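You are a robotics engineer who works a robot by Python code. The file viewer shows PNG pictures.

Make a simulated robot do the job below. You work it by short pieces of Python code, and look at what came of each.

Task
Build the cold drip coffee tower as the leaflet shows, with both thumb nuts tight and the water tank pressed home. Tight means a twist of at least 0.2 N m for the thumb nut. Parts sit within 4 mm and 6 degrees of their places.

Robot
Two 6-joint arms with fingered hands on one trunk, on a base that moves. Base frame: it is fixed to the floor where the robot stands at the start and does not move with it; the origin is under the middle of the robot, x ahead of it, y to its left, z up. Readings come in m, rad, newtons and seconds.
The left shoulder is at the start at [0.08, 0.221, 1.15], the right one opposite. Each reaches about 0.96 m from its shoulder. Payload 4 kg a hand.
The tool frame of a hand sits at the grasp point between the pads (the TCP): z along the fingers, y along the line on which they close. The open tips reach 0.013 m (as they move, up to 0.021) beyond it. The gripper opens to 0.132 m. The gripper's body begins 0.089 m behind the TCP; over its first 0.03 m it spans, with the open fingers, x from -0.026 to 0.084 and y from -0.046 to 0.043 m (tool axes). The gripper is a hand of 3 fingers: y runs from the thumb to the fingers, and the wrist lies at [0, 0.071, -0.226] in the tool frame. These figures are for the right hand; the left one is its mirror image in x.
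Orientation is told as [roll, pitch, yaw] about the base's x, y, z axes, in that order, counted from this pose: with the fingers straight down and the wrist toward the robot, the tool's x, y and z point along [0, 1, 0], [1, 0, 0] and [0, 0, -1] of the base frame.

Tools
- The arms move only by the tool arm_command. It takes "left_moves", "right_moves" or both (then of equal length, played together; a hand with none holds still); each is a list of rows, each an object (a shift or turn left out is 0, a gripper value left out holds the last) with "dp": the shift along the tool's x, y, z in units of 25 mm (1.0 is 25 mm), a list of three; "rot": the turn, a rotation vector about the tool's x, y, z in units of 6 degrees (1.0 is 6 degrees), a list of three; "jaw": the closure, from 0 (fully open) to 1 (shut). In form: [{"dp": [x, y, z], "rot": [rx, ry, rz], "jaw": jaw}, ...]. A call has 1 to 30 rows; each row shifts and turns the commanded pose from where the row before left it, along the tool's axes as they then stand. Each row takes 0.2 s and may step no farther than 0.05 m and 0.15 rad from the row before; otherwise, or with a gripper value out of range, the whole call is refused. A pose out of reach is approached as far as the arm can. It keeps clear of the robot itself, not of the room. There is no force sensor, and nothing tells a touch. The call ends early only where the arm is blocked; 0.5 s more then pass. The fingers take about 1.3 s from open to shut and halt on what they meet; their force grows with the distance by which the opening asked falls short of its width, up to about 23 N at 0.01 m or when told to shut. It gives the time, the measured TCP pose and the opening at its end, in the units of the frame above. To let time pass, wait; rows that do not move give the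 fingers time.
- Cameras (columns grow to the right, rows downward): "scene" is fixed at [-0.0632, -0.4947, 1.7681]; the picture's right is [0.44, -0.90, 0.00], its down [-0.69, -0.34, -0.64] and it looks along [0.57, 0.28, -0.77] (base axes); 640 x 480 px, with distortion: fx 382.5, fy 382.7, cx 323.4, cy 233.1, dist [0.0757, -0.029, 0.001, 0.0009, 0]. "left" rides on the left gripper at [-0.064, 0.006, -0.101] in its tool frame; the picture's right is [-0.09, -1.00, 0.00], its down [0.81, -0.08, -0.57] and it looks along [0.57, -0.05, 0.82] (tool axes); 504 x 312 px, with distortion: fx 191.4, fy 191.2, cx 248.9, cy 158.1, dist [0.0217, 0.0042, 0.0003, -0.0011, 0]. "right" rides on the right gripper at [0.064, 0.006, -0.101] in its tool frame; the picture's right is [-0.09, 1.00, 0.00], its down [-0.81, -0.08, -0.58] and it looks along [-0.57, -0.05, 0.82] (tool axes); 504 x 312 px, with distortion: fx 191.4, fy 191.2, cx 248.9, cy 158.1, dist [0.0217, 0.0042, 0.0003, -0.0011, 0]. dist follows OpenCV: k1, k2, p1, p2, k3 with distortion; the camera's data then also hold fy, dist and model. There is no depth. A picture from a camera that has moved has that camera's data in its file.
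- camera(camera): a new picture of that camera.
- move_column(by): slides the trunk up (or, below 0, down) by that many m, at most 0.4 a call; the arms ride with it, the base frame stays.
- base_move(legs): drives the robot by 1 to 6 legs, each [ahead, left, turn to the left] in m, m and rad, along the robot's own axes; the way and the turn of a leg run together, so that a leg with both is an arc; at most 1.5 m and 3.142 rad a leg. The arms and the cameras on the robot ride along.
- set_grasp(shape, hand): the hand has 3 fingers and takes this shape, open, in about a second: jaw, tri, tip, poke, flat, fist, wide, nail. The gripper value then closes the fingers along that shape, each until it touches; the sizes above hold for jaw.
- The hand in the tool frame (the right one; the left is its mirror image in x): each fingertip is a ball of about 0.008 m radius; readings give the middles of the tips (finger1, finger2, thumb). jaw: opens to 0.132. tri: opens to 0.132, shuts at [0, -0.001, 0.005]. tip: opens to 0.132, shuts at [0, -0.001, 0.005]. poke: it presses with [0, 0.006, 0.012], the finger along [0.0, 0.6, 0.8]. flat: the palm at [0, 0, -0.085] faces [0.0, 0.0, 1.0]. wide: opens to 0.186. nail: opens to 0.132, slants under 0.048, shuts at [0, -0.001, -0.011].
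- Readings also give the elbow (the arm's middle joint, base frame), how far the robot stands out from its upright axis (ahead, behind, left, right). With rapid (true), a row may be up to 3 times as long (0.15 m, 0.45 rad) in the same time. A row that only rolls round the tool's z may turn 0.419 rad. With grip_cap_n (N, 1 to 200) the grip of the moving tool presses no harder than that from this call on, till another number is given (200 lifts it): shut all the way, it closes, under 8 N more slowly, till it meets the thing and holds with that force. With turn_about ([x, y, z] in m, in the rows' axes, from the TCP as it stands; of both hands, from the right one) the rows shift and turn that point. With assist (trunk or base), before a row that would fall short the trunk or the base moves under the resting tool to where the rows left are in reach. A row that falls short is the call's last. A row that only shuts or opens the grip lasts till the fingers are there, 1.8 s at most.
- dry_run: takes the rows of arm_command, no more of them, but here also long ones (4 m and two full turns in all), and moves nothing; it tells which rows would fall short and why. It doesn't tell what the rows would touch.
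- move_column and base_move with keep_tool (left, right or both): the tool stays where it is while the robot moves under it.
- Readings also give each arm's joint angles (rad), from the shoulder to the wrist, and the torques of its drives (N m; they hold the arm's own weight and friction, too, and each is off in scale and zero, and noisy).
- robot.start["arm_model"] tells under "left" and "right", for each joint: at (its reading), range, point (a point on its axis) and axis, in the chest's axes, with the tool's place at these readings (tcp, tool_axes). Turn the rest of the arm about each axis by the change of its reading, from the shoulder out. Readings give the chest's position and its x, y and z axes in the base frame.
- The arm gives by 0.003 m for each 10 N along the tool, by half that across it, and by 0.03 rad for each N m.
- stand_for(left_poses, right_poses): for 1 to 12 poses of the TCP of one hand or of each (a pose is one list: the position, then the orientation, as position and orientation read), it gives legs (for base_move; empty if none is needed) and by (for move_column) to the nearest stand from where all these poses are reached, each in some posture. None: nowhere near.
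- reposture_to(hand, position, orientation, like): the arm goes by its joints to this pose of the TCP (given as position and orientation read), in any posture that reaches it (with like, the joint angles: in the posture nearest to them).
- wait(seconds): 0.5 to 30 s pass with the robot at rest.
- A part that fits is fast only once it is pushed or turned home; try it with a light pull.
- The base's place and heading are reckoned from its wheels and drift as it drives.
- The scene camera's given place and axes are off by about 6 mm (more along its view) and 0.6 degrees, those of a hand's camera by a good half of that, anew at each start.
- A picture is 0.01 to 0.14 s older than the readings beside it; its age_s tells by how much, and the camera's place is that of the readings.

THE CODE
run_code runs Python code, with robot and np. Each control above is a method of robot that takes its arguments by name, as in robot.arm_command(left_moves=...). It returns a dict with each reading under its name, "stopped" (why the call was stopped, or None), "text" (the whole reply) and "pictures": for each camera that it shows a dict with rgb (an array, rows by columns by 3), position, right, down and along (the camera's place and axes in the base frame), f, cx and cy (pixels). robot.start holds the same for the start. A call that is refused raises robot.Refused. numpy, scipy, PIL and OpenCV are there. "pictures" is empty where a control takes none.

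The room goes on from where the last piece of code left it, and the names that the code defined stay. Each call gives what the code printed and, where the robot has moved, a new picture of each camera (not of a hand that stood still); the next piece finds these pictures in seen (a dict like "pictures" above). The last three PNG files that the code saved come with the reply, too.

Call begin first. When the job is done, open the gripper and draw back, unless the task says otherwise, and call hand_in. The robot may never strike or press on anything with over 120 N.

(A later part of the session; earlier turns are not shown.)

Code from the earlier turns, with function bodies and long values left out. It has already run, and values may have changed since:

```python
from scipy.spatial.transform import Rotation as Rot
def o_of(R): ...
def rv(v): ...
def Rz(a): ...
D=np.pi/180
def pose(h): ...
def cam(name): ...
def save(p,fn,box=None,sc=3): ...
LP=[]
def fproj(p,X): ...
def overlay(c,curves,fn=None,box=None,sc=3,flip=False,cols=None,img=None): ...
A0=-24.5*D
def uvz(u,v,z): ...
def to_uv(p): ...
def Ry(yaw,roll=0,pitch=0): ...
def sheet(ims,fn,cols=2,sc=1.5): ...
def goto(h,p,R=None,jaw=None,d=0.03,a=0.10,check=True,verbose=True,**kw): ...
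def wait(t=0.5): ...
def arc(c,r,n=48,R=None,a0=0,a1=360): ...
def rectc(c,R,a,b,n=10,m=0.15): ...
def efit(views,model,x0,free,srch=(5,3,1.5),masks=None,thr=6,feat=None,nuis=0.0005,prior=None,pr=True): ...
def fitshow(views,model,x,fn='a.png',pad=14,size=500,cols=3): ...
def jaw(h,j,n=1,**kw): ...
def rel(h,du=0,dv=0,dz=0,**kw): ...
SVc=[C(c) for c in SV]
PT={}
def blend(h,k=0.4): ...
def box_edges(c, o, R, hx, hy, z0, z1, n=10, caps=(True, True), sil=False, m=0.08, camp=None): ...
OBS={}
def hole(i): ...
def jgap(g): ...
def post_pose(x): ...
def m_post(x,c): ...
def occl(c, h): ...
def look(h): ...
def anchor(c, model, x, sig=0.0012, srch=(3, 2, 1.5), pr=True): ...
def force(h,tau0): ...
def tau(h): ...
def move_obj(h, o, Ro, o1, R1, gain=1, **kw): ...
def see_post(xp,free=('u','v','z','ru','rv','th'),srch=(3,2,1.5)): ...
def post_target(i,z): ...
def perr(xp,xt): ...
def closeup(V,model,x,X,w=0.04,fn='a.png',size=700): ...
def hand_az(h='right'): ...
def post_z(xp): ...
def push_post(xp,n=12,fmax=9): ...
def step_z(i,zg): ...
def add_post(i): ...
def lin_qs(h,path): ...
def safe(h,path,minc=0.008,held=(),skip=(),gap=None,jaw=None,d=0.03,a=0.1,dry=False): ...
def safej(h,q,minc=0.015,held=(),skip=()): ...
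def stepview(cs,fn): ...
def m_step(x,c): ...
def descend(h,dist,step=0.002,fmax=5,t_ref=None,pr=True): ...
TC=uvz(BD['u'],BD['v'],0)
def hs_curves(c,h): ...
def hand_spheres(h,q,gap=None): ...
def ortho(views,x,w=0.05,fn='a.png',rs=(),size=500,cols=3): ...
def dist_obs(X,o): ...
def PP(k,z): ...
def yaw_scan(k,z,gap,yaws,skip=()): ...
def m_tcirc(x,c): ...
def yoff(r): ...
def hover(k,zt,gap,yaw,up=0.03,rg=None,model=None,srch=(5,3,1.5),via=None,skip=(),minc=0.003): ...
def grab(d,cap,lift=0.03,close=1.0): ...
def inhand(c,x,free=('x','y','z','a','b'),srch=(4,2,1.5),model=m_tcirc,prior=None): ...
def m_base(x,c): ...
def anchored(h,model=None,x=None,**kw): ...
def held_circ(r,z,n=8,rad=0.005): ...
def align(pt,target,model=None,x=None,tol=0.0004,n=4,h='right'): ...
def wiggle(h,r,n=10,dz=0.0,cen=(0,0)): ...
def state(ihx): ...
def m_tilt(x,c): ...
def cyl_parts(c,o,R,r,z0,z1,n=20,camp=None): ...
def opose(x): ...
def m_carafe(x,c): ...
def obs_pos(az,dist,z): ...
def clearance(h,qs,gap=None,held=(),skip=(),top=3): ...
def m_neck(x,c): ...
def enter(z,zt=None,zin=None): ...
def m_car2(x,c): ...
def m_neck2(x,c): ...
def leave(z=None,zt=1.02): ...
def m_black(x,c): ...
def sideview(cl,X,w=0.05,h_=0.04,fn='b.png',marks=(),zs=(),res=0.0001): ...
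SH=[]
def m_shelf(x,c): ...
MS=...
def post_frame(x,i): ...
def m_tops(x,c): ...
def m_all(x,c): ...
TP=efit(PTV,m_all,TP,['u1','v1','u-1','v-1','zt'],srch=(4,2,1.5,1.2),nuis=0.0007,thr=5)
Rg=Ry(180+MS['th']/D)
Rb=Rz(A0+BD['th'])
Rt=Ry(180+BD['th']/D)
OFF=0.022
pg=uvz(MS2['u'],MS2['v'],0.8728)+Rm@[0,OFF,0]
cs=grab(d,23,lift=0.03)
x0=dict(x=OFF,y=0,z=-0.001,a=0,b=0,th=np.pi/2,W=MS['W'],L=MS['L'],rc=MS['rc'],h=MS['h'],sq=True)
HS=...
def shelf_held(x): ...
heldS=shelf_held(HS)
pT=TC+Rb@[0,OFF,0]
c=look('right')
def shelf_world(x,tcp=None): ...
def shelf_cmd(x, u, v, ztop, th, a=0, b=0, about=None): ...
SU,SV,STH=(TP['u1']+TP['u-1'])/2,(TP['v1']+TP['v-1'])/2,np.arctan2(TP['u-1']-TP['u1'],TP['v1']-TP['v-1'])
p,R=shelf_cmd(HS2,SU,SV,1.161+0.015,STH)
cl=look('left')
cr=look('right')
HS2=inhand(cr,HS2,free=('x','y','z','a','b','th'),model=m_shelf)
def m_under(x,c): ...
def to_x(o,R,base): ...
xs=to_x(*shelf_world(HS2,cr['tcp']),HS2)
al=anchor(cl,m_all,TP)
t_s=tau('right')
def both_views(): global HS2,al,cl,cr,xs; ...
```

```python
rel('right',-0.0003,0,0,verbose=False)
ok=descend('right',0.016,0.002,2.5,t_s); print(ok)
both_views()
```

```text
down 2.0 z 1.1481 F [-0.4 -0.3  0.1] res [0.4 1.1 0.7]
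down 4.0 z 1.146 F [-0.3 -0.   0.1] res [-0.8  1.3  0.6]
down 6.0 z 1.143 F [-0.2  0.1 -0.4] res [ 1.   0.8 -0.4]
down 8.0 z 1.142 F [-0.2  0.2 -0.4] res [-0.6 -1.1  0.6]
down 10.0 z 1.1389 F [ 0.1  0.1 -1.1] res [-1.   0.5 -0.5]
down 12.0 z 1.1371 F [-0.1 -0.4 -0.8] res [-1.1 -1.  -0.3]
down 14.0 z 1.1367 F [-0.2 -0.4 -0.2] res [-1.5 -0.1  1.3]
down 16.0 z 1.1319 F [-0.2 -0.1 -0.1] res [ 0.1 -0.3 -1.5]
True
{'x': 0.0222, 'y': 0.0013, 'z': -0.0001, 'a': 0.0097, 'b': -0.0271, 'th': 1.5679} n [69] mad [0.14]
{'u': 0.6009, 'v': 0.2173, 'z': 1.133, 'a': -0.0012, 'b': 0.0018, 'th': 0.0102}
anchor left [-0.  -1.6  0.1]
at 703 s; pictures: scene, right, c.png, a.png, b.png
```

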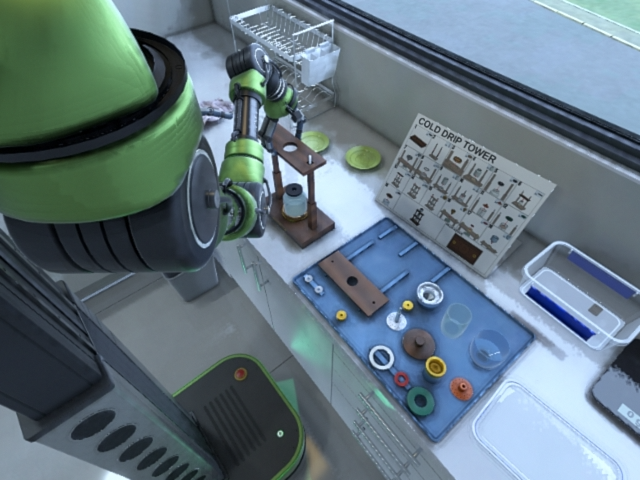

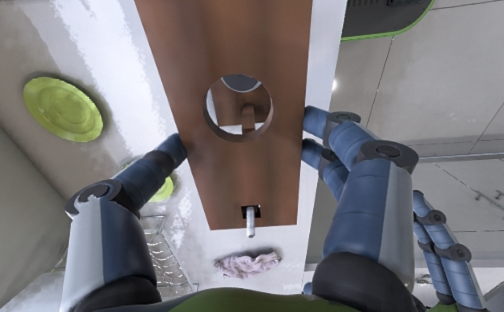

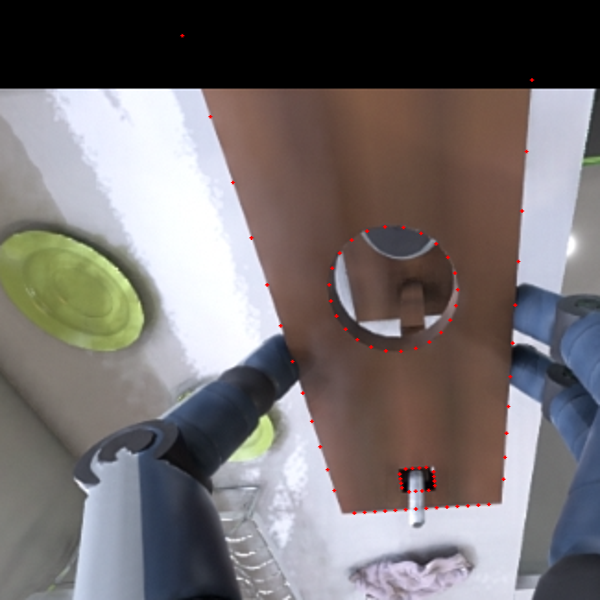

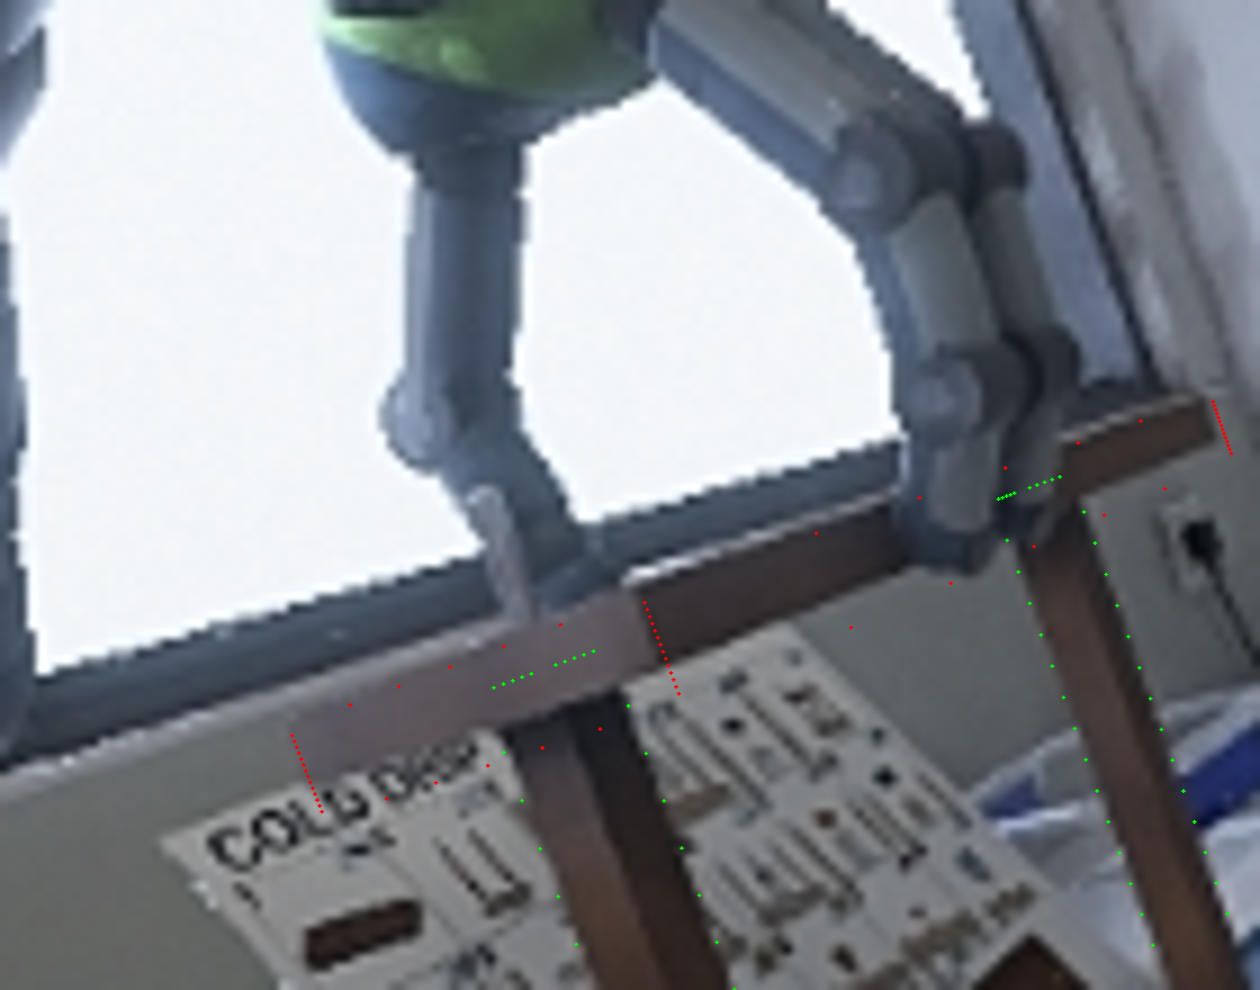

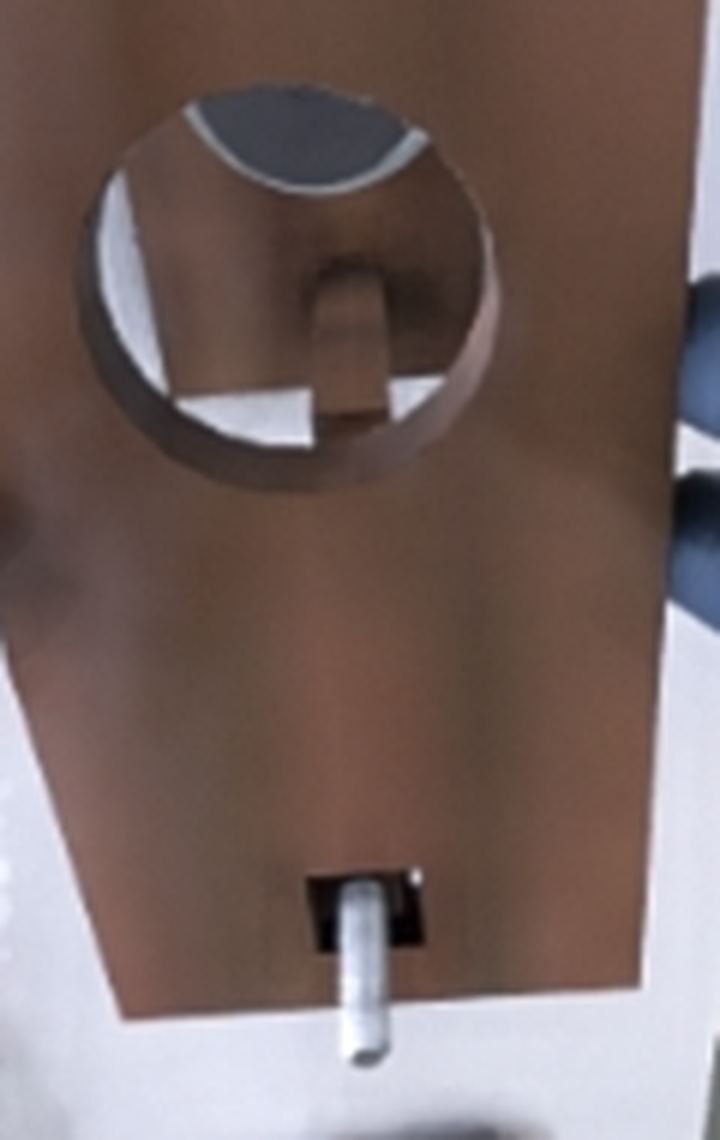

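```python
rel('right',0.0004,0.0005,0,verbose=False)
ok=descend('right',0.12,0.012,4,t_s); print(ok)
cl=look('left'); cr=look('right'); HS2=inhand(cr,HS2,free=('x','y','z','a','b','th'),model=m_shelf)
xs=to_x(*shelf_world(HS2,cr['tcp']),HS2); print({k:round(float(xs[k]),4) for k in('u','v','z','a','b','th')})
overlay(cl,[],'a.png',(150,0,370,200),5,flip=True);
```

```text
down 12.0 z 1.1231 F [ 0.2 -0.1 -0.4] res [-0.7  0.5  1.7]
down 24.0 z 1.1089 F [-0.3 -0.3  0.1] res [-1.1 -1.  -0.5]
down 36.0 z 1.097 F [-0.1 -0.2 -0.2] res [-0.8  0.6 -0.4]
down 48.0 z 1.084 F [-0.3 -0.5  0.2] res [-0.5  1.  -1.4]
down 60.0 z 1.0744 F [-0.2 -0.2 -0.1] res [-1.4 -0.4  1. ]
down 72.0 z 1.0604 F [-0.3 -0.6  0. ] res [-0.8  0.8 -1. ]
down 84.0 z 1.0491 F [-0.5 -0.3  0.5] res [-1.2 -0.4 -0.3]
down 96.0 z 1.0376 F [-0.5 -0.6  0.3] res [0.3 0.9 0.2]
down 108.0 z 1.0248 F [-0.3 -0.7  0.4] res [-0.7  1.  -0.6]
down 120.0 z 1.0124 F [ 0.2 -0.5 -0.6] res [-1.9 -1.3 -1. ]
True
{'x': 0.0224, 'y': 0.0008, 'z': -0.0001, 'a': -0.0005, 'b': -0.0405, 'th': 1.5679} n [63] mad [0.13]
{'u': 0.6, 'v': 0.217, 'z': 1.0133, 'a': 0.0123, 'b': 0.0128, 'th': 0.0091}
at 719 s; pictures: scene, right, c.png, a.png
```

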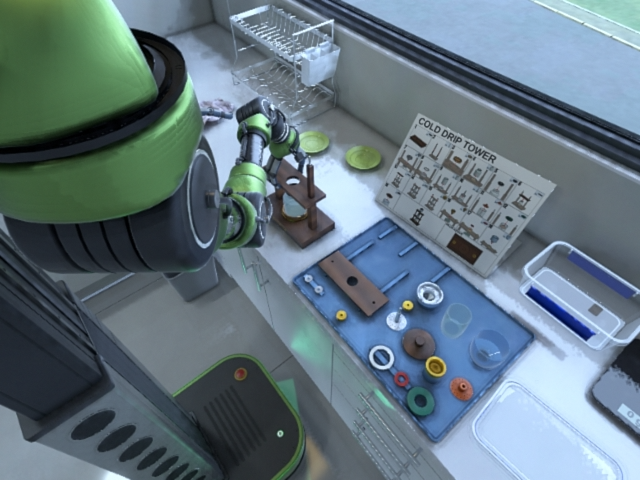

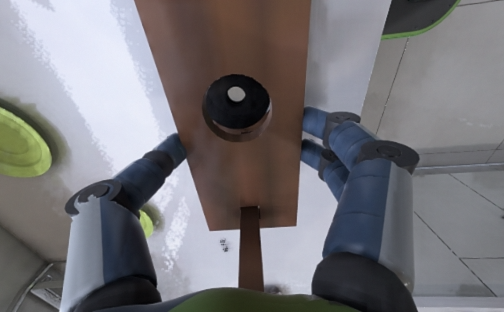

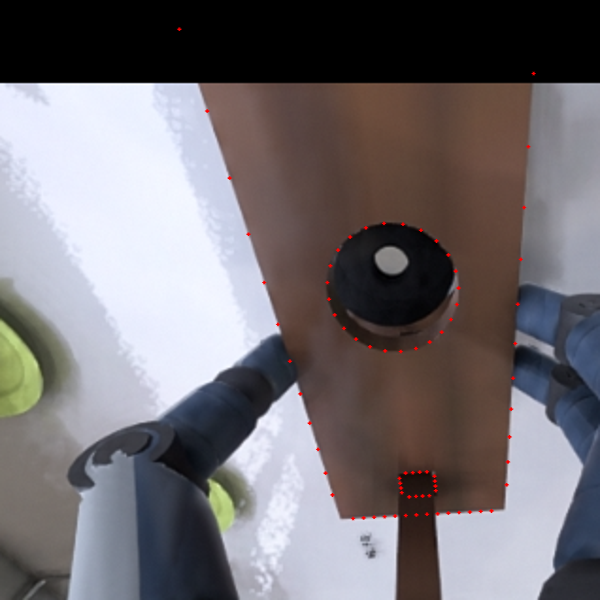

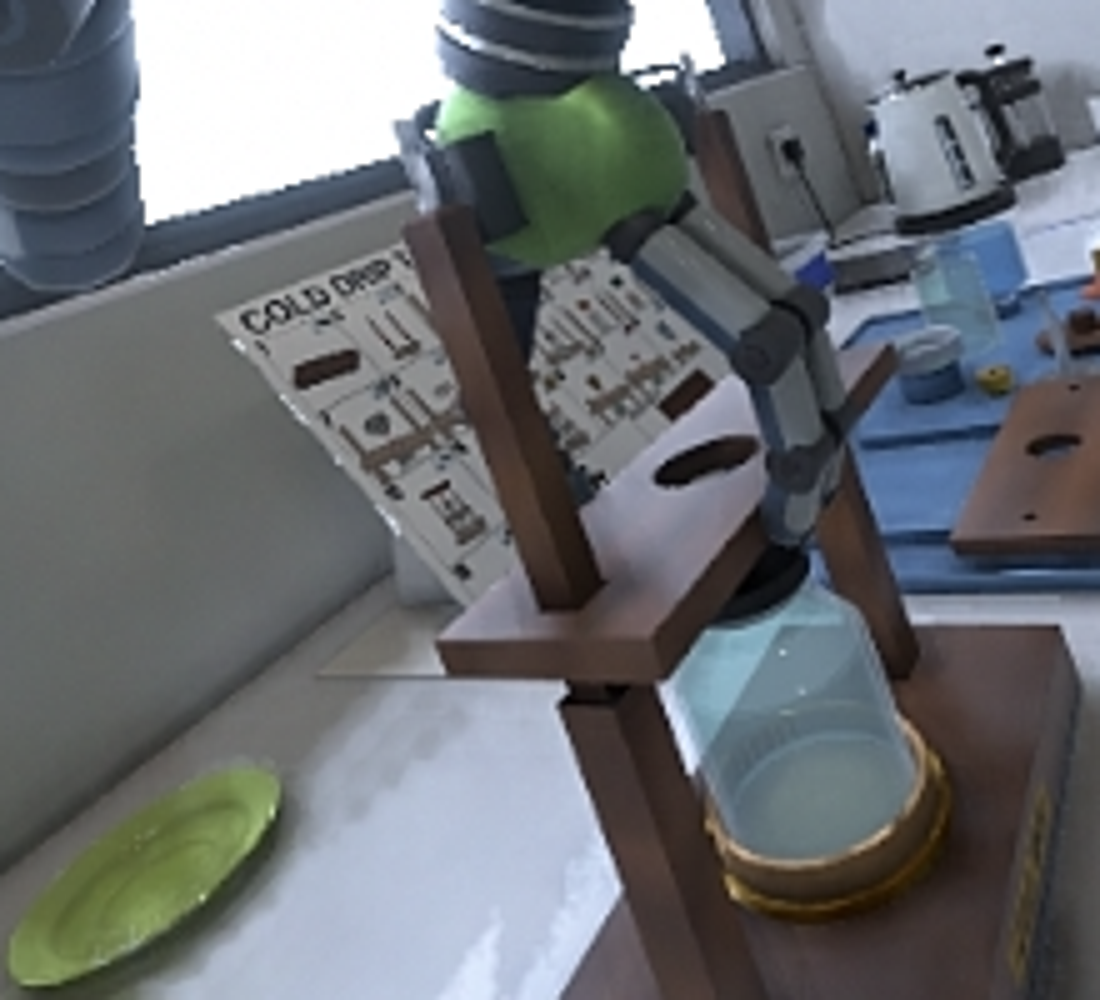

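```python
rel('right',0.0006,0.0003,0,verbose=False)
ok=descend('right',0.02,0.002,2.5,t_s); print(ok)
cl=look('left'); cr=look('right'); HS2=inhand(cr,HS2,free=('x','y','z','a','b','th'),model=m_shelf)
xs=to_x(*shelf_world(HS2,cr['tcp']),HS2); print({k:round(float(xs[k]),4) for k in('u','v','z','a','b','th')})
overlay(cl,[],'a.png',(150,0,370,200),5,flip=True);
```

```text
down 2.0 z 1.0116 F [-0.2 -0.4 -0.3] res [-1.3 -0.5  0.2]
down 4.0 z 1.0083 F [-0.5 -0.5  0.3] res [-1.1 -1.4 -1.1]
down 6.0 z 1.005 F [-0.1 -0.5 -0.5] res [-0.  -0.6 -2.4]
down 8.0 z 1.0039 F [-0.3 -0.5 -0.7] res [-1.2 -1.2 -1.5]
down 10.0 z 1.0003 F [-0.6 -0.7  0.7] res [-1.9 -1.  -3.1]
down 12.0 z 1.0001 F [-0.4 -0.5 -0.3] res [-2.4 -0.5 -1.3]
down 14.0 z 1.0008 F [-1.1 -0.2 -3.5] res [-2.2  0.2  1.4]
False
{'x': 0.0223, 'y': 0.0007, 'z': -0.0006, 'a': 0.0011, 'b': -0.0273, 'th': 1.5689} n [61] mad [0.15]
{'u': 0.6004, 'v': 0.2191, 'z': 1.0017, 'a': -0.0002, 'b': 0.0086, 'th': 0.0099}
at 729 s; pictures: scene, right, c.png, a.png
```

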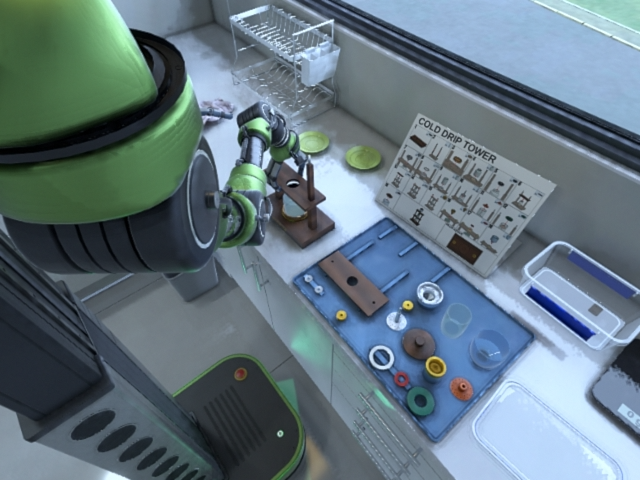

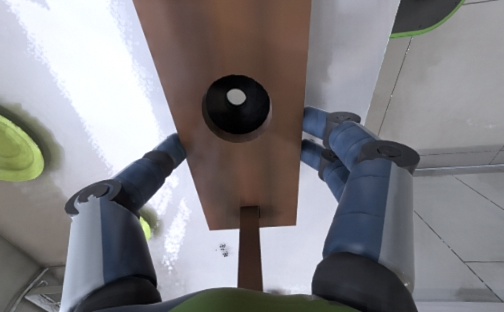

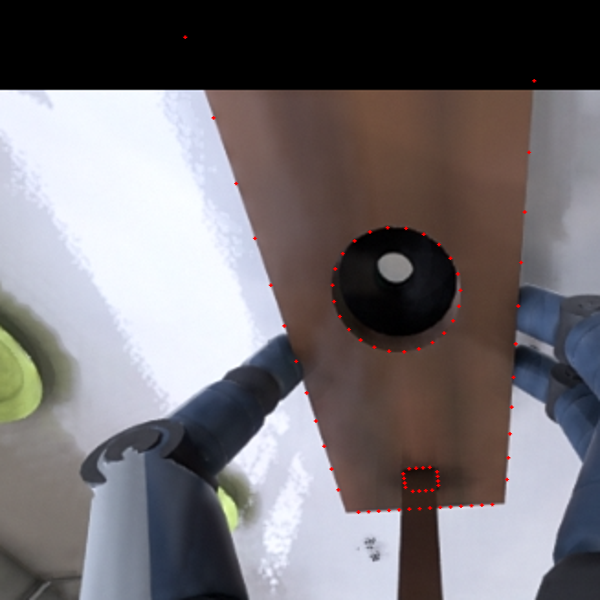

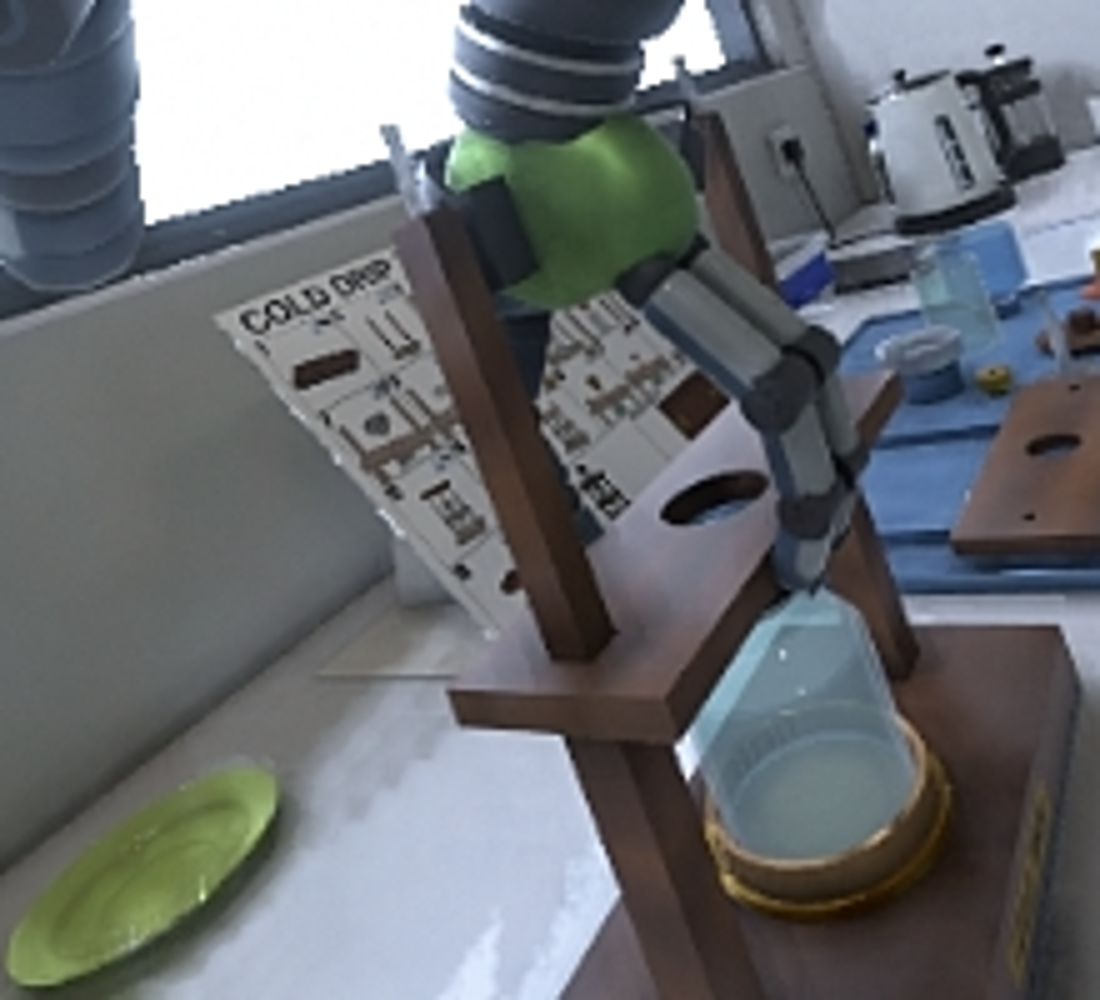

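```python
jaw('right',jgap(0.095),2); blend('right',0.6)
rel('right',0,0,0.03,d=0.01,verbose=False); wait(0.6); V=[look('right')]
safe('right',[(TC+uvz(0,0.005,1.05),Ry(165))],minc=0.005,d=0.015); wait(0.6); V.append(look('right'))
safe('right',[(TC+uvz(0,0,1.07),Ry(150))],minc=0.005,d=0.015); wait(0.6); V.append(look('right'))
safe('right',[(TC+uvz(-0.03,0,1.11),Ry(150))],minc=0.005,d=0.015); wait(0.6); V.append(look('right'))
def m_sh(x,c):
    o,R=opose(x); R=R@Rz(x['th']); return rectc(o,R,x['W'],x['L'],20,0.06)+[arc(o,x['rc'],32,R)]
SF=dict(u=0.6015,v=0.219,z=1.0017,a=0,b=0,th=0.012,W=0.076,L=0.21,rc=0.020)
SF=efit(V,m_sh,SF,['u','v','z','th','a','b'],thr=4); fitshow(V,m_sh,SF,'a.png',size=600,cols=2); print(SF['_off'].round(4)); VSF=V
```

```text
gap 0.0941 [[0.0121, 0.056, 0.0053], [-0.0123, 0.0552, 0.0049], [0.0, -0.0559, 0.0044]]
[('postu-1', 'cam', 0.006), ('postu1', 'palm', 0.026), ('neck', 'tip', 0.051)] margin 0.57
r uvz [0.6032 0.222  1.0512] rpy [ -0.2   0.  165.1] gap 0.0941 q [-0.88  0.57  1.17 -0.63 -1.44 -2.01] res [ 0.8 -2.4  1.2] [ 0.17 -0.04  0.1 ]
[('postu-1', 'cam', 0.012), ('postu1', 'fing', 0.041), ('neck', 'tip', 0.07)] margin 0.39
r uvz [0.6003 0.2188 1.0702] rpy [ -0.1  -0.1 150.3] gap 0.0941 q [-0.89  0.62  1.14 -0.69 -1.62 -1.82] res [-2.1 -0.6  0.2] [0.11 0.07 0.26]
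[('postu-1', 'knuckle', 0.038), ('postu1', 'fing', 0.051), ('post-1', 'tip', 0.097)] margin 0.26
r uvz [0.5722 0.2191 1.1072] rpy [ -0.1  -0.1 150.3] gap 0.0941 q [-0.93  0.59  1.32 -0.7  -1.75 -1.88] res [-0.2 -0.3 -2.8] [0.11 0.07 0.26]
{'u': 0.6013, 'v': 0.2185, 'z': 1.0006, 'th': 0.0123, 'a': -0.0008, 'b': 0.0053} n [79, 84, 81, 92] mad [0.12, 0.13, 0.12, 0.15]
[[-0.0002 -0.0003  0.0001]
 [ 0.0006 -0.0006  0.0007]
 [-0.0004  0.0008  0.0005]
 [ 0.0001  0.0002 -0.0012]]
at 737 s; pictures: scene, right, a.png
```

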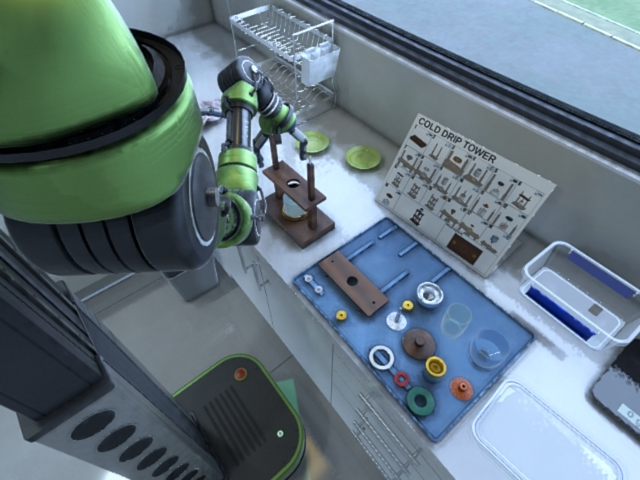

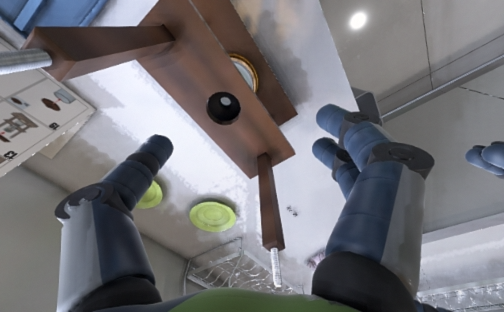

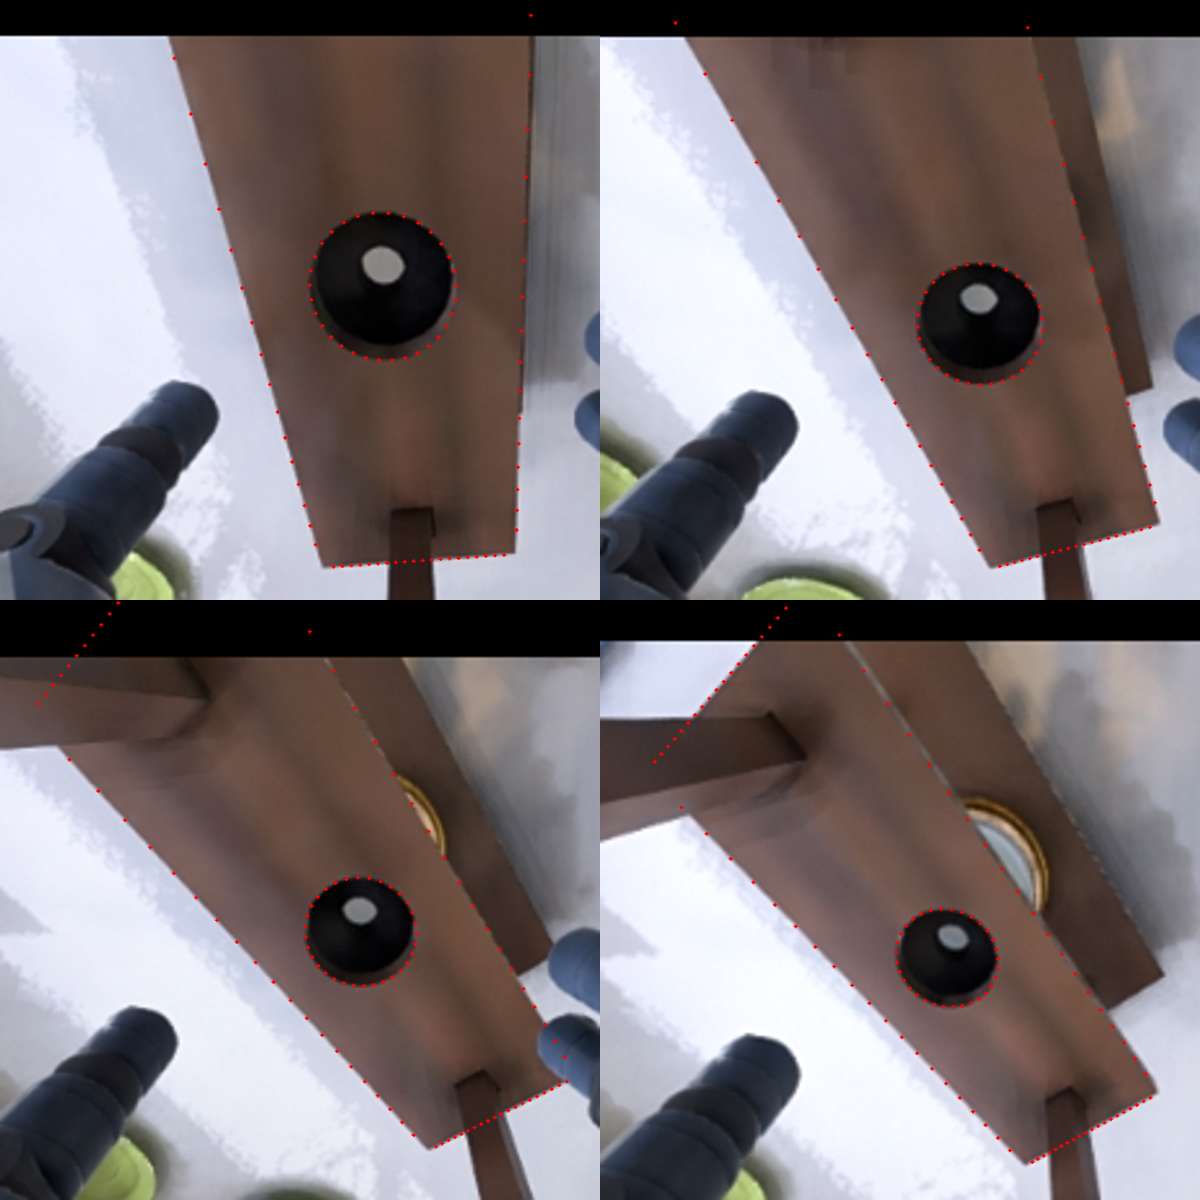

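```python
import os,glob
print(os.getcwd(),sorted(glob.glob('*.png')))
SF['a']=0;SF['b']=0;SF['z']=1.001
OBS['shelf']=('box',uvz(SF['u'],SF['v'],0.995),Rz(A0+SF['th']),np.array([0.038,0.105,0.006]))
SC=uvz(SF['u'],SF['v'],0)
yaw_scan('funnel',0.897,0.08,range(100,181,10))
print(PT['funnel'])
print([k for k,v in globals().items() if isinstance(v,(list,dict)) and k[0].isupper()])
```

```text
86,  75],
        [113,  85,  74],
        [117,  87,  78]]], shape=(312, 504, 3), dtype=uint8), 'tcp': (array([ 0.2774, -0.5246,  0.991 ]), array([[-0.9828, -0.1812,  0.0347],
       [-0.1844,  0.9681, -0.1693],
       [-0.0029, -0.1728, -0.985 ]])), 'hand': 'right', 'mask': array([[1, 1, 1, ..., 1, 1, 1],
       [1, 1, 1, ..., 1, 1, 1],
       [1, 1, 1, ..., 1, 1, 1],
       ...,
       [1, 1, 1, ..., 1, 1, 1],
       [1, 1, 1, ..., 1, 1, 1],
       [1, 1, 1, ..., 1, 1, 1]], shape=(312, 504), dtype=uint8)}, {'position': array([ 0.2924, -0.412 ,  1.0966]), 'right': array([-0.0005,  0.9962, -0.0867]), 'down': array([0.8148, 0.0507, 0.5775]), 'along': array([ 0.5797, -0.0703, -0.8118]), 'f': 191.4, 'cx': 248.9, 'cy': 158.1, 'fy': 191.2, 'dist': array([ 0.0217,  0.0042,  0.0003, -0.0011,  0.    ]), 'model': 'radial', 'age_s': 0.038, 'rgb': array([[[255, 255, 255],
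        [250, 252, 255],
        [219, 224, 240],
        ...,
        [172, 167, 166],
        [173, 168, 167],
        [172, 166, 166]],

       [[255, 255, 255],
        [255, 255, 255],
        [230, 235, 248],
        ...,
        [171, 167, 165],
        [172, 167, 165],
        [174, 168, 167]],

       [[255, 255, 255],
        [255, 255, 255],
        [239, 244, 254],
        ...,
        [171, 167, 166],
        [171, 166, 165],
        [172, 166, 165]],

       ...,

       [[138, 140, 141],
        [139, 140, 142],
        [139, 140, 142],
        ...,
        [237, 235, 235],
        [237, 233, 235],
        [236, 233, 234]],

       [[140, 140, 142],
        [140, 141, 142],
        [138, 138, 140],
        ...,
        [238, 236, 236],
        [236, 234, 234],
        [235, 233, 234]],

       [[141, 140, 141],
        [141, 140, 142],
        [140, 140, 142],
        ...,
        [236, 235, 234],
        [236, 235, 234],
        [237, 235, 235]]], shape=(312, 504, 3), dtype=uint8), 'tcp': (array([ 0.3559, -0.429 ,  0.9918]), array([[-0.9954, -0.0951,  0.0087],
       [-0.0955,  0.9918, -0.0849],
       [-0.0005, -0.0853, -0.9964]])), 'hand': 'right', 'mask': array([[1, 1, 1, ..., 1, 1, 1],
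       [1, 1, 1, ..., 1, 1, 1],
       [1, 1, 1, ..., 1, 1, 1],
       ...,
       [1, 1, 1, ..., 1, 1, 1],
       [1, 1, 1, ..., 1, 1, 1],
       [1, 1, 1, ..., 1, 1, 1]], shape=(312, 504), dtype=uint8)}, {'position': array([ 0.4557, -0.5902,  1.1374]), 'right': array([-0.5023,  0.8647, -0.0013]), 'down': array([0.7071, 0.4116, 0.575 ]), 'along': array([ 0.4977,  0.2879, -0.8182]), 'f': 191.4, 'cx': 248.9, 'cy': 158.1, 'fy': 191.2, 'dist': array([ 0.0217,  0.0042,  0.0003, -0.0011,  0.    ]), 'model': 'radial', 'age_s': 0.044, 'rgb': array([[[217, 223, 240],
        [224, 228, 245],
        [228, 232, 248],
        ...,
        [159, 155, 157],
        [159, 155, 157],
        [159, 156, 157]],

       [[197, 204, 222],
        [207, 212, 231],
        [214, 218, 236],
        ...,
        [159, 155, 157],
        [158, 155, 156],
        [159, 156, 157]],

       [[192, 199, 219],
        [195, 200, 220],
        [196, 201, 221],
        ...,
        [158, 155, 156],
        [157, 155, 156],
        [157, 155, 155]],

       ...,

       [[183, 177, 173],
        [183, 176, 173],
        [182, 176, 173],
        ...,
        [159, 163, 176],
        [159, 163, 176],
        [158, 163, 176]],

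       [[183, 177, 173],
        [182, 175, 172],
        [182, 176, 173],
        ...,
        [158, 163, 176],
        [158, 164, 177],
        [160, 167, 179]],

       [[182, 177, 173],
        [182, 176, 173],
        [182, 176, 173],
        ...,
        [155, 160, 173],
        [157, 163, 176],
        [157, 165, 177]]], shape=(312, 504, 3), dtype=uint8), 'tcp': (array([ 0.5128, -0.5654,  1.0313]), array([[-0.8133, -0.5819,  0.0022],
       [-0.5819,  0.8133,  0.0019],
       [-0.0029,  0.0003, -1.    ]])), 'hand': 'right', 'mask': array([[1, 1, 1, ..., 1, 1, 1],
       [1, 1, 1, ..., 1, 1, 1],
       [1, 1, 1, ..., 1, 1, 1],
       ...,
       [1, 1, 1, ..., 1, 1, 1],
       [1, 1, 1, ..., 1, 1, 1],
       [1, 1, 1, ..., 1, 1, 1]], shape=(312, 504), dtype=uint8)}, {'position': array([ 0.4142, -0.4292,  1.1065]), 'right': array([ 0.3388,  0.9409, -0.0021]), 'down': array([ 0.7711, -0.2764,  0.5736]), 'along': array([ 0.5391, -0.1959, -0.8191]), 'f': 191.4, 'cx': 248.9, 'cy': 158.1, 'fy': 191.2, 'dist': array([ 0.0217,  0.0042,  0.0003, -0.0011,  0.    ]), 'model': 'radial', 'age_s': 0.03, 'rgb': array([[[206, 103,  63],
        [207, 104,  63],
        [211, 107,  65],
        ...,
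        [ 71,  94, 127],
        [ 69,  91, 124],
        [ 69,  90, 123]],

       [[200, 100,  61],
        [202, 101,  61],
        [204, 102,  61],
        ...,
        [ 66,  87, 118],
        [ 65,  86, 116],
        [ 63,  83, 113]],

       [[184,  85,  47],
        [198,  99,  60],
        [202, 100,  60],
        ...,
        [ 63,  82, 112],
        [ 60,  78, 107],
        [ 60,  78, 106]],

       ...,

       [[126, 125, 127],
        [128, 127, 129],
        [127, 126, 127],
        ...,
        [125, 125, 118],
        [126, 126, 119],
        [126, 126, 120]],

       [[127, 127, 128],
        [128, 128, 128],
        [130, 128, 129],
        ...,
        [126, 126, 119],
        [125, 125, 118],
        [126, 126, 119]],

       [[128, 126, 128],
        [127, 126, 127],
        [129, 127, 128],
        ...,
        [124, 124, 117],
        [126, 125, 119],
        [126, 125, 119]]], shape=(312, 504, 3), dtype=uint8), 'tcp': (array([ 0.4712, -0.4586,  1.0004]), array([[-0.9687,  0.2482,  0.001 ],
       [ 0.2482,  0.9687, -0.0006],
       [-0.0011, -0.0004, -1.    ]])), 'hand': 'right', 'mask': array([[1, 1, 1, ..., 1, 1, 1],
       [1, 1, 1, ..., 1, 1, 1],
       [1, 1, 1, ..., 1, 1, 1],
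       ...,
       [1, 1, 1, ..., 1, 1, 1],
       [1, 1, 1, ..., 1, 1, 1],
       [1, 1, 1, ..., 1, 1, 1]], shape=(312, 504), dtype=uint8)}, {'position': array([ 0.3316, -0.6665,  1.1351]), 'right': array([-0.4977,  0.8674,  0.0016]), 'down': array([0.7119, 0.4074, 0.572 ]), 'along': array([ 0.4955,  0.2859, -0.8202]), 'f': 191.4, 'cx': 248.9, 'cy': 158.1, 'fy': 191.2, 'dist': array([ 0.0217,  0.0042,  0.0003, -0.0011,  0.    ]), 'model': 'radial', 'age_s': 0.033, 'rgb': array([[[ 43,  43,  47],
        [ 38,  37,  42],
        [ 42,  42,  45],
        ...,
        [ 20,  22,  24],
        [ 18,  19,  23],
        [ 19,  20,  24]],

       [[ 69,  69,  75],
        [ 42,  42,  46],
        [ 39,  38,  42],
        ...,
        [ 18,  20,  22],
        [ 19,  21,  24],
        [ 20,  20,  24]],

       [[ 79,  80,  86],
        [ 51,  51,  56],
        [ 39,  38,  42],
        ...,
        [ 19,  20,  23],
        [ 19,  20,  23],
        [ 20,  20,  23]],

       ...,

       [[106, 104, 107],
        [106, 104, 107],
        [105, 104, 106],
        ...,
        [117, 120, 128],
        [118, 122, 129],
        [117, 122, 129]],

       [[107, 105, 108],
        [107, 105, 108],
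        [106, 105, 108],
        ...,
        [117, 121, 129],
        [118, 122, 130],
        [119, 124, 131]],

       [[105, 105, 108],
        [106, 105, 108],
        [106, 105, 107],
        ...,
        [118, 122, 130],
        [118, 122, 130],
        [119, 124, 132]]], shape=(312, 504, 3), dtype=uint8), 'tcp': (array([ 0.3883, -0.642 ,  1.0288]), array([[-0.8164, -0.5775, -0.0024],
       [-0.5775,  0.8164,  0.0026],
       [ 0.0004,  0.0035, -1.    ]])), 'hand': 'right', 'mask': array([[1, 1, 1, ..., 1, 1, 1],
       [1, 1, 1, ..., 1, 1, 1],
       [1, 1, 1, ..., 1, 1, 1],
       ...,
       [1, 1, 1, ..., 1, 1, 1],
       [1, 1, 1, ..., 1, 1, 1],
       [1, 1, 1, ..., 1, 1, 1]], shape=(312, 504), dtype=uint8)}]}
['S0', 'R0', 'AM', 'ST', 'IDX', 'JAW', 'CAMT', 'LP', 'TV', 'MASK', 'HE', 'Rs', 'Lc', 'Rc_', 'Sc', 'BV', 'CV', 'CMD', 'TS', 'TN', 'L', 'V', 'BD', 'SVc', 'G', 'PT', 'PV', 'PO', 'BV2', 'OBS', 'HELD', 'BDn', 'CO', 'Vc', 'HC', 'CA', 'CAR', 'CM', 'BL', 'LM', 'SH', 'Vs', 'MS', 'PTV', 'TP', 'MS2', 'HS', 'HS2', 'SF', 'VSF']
at 737 s; pictures: none, as the robot has not moved
```

```python
print(sorted(glob.glob('*.png')))
yaw_scan('funnel',0.897,0.08,range(100,181,10))
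def brief(x): return {k:round(float(v),4) for k,v in x.items() if isinstance(v,(int,float,np.floating))}
print(brief(PT['funnel']), [k for k in PT['funnel']], len(LP), type(LP))
def views_of(X,V,w=0.06,size=400,n=8,fn='a.png',cols=4):
    ims=[]; L=[]
    for c in V:
        uv,z=fproj(c,X)
        if z>0.03 and 20<uv[0]<c['rgb'].shape[1]-20 and 20<uv[1]<c['rgb'].shape[0]-20 and (c.get('mask') is None or c['mask'][int(uv[1]),int(uv[0])]): L.append((z,uv,c))
    for z,uv,c in sorted(L,key=lambda t:t[0])[:n]:
        r=w*c['f']/z; ims.append(overlay(c,[],None,(uv[0]-r,uv[1]-r,uv[0]+r,uv[1]+r),size/(2*r),flip=c['down'][2]>0))
    sheet(ims,fn,min(cols,len(ims)),1)
views_of(PP('funnel',0.885),SVc+SH,0.055)
```

```text
['a.png', 'b.png', 'c.png', 'l.png', 'r.png', 's.png']
100 ok 0.64 [('t_chamber', 'knuckle', 0.003), ('t_nut2', 'tip', 0.029), ('t_top', 'tip', 0.059)]
110 ok 0.74 [('t_chamber', 'knuckle', 0.011), ('t_nut2', 'tip', 0.022), ('t_top', 'tip', 0.053)]
120 ok 0.84 [('t_nut2', 'tip', 0.016), ('t_chamber', 'knuckle', 0.021), ('t_top', 'dip', 0.048)]
130 ok 0.94 [('t_nut2', 'tip', 0.013), ('t_chamber', 'knuckle', 0.031), ('t_top', 'dip', 0.046)]
140 ok 0.76 [('t_nut2', 'tip', 0.012), ('t_stem', 'dip', 0.04), ('t_chamber', 'knuckle', 0.041)]
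150 ok 0.54 [('t_nut2', 'tip', 0.012), ('t_stem', 'dip', 0.033), ('t_filt', 'tip', 0.04)]
160 ok 0.29 [('t_nut2', 'tip', 0.013), ('t_stem', 'dip', 0.03), ('t_filt', 'tip', 0.039)]
170 ok 0.01 [('t_nut2', 'tip', 0.012), ('t_stem', 'dip', 0.031), ('t_filt', 'tip', 0.04)]
180 FAIL 0.0 [('t_nut2', 'tip', 0.008), ('t_stem', 'dip', 0.031), ('t_filt', 'tip', 0.037)]
{'u': 0.6886, 'v': -0.2499, 'z': 0.8983, 'r': 0.0333} ['u', 'v', 'z', 'r', '_off', 'vs'] 5 <class 'list'>
at 737 s; pictures: a.png
```

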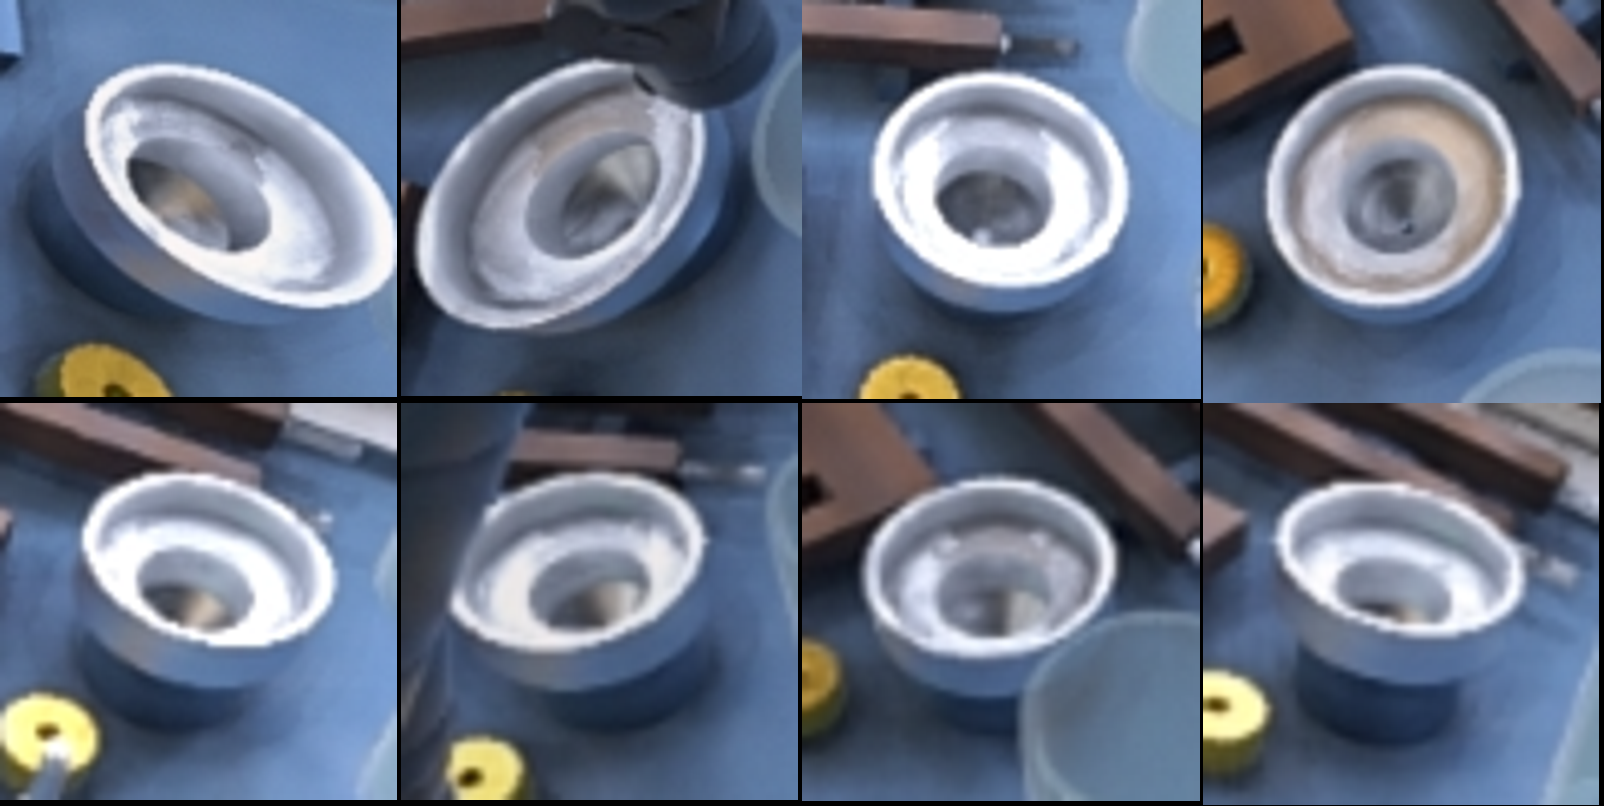

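```python
for k in PT: PT[k].pop('vs',None); PT[k].pop('_off',None)
d=hover('funnel',0.8983,0.080,130,up=0.03,via=leave(1.11,1.08)[1:]+[(uvz(0.62,-0.18,1.03),Ry(130))])
```

```text
[('postu-1', 'knuckle', 0.034), ('t_chamber', 'tip', 0.042), ('t_stem', 'tip', 0.065)] margin 0.1
r uvz [ 0.6907 -0.252   0.9687] rpy [  0.1   0.2 130.3] gap 0.0798 q [-0.02  0.26  1.42 -0.56 -1.24 -2.19] res [ 1.5 -1.4  0.4] [-0.21 -0.02  0.27]
gap 0.0798 [[0.0121, 0.0484, 0.0053], [-0.0121, 0.048, 0.0046], [-0.0004, -0.0487, 0.0044]]
[('t_chamber', 'dip', 0.032), ('t_nut2', 'tip', 0.044), ('t_stem', 'dip', 0.051)] margin 0.81
r uvz [ 0.6892 -0.2513  0.9275] rpy [ -0.2   0.  129.9] gap 0.0798 q [-0.02  0.26  1.29 -0.59 -1.15 -2.1 ] res [-0.  -0.8 -0.8] [ 0.11 -0.13 -0.13]
{'u': 0.6889, 'v': -0.2506} n [48] mad [0.37]
to go [  0.3961  -0.3308 -29.6972] vs table [ 0.3 -0.8]
at 745 s; pictures: scene, right, a.png
```

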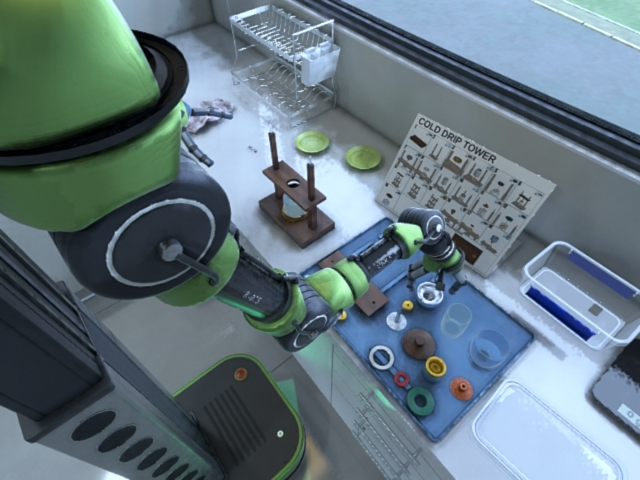

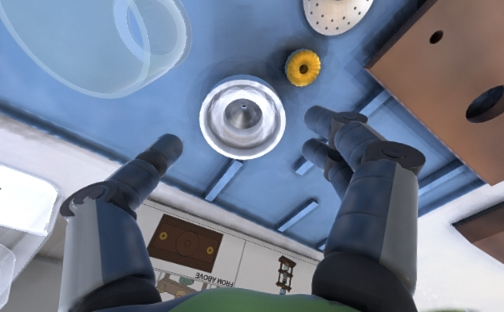

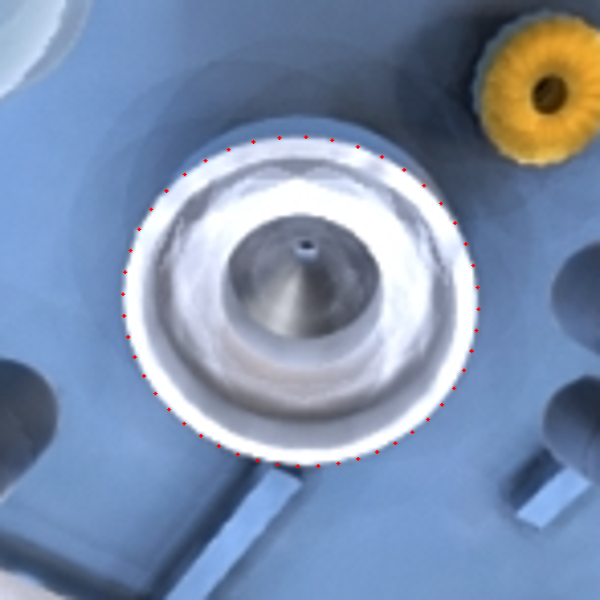

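```python
cs=grab(d,12,lift=0.06)
for c in cs: HF=inhand(c,dict(x=0,y=0.001,z=0,r=0.0333,a=0,b=0),free=('x','y','z','a','b'))
```

```text
r uvz [ 0.6891 -0.2508  0.899 ] rpy [ -0.2   0.  129.9] gap 0.0798 q [-0.02  0.28  1.18 -0.61 -1.07 -2.05] res [-0.5  0.4  0.7] [ 0.07 -0.08 -0.08]
gap 0.0582 [[0.012, 0.0372, 0.0056], [-0.0124, 0.0377, 0.0044], [0.0002, -0.0378, 0.0027]]
r uvz [ 0.6887 -0.2509  0.9613] rpy [ -0.2   0.1 129.9] gap 0.0582 q [-0.02  0.26  1.4  -0.56 -1.23 -2.16] res [-0.9  0.3  3. ] [-0.02 -0.15 -0.08]
[[0.012, 0.0372, 0.0056], [-0.0124, 0.0377, 0.0044], [0.0002, -0.0378, 0.0027]]
{'x': -0.0013, 'y': 0.0008, 'z': 0.001, 'a': -0.0008, 'b': 0.0026} n [64] mad [0.01]
{'x': -0.0011, 'y': 0.0012, 'z': 0.0005, 'a': 0.0111, 'b': -0.0005} n [43] mad [0.02]
{'x': -0.0012, 'y': 0.0012, 'z': 0.0007, 'a': 0.0134, 'b': -0.0052} n [43] mad [0.01]
at 752 s; pictures: scene, right, b.png, c.png
```

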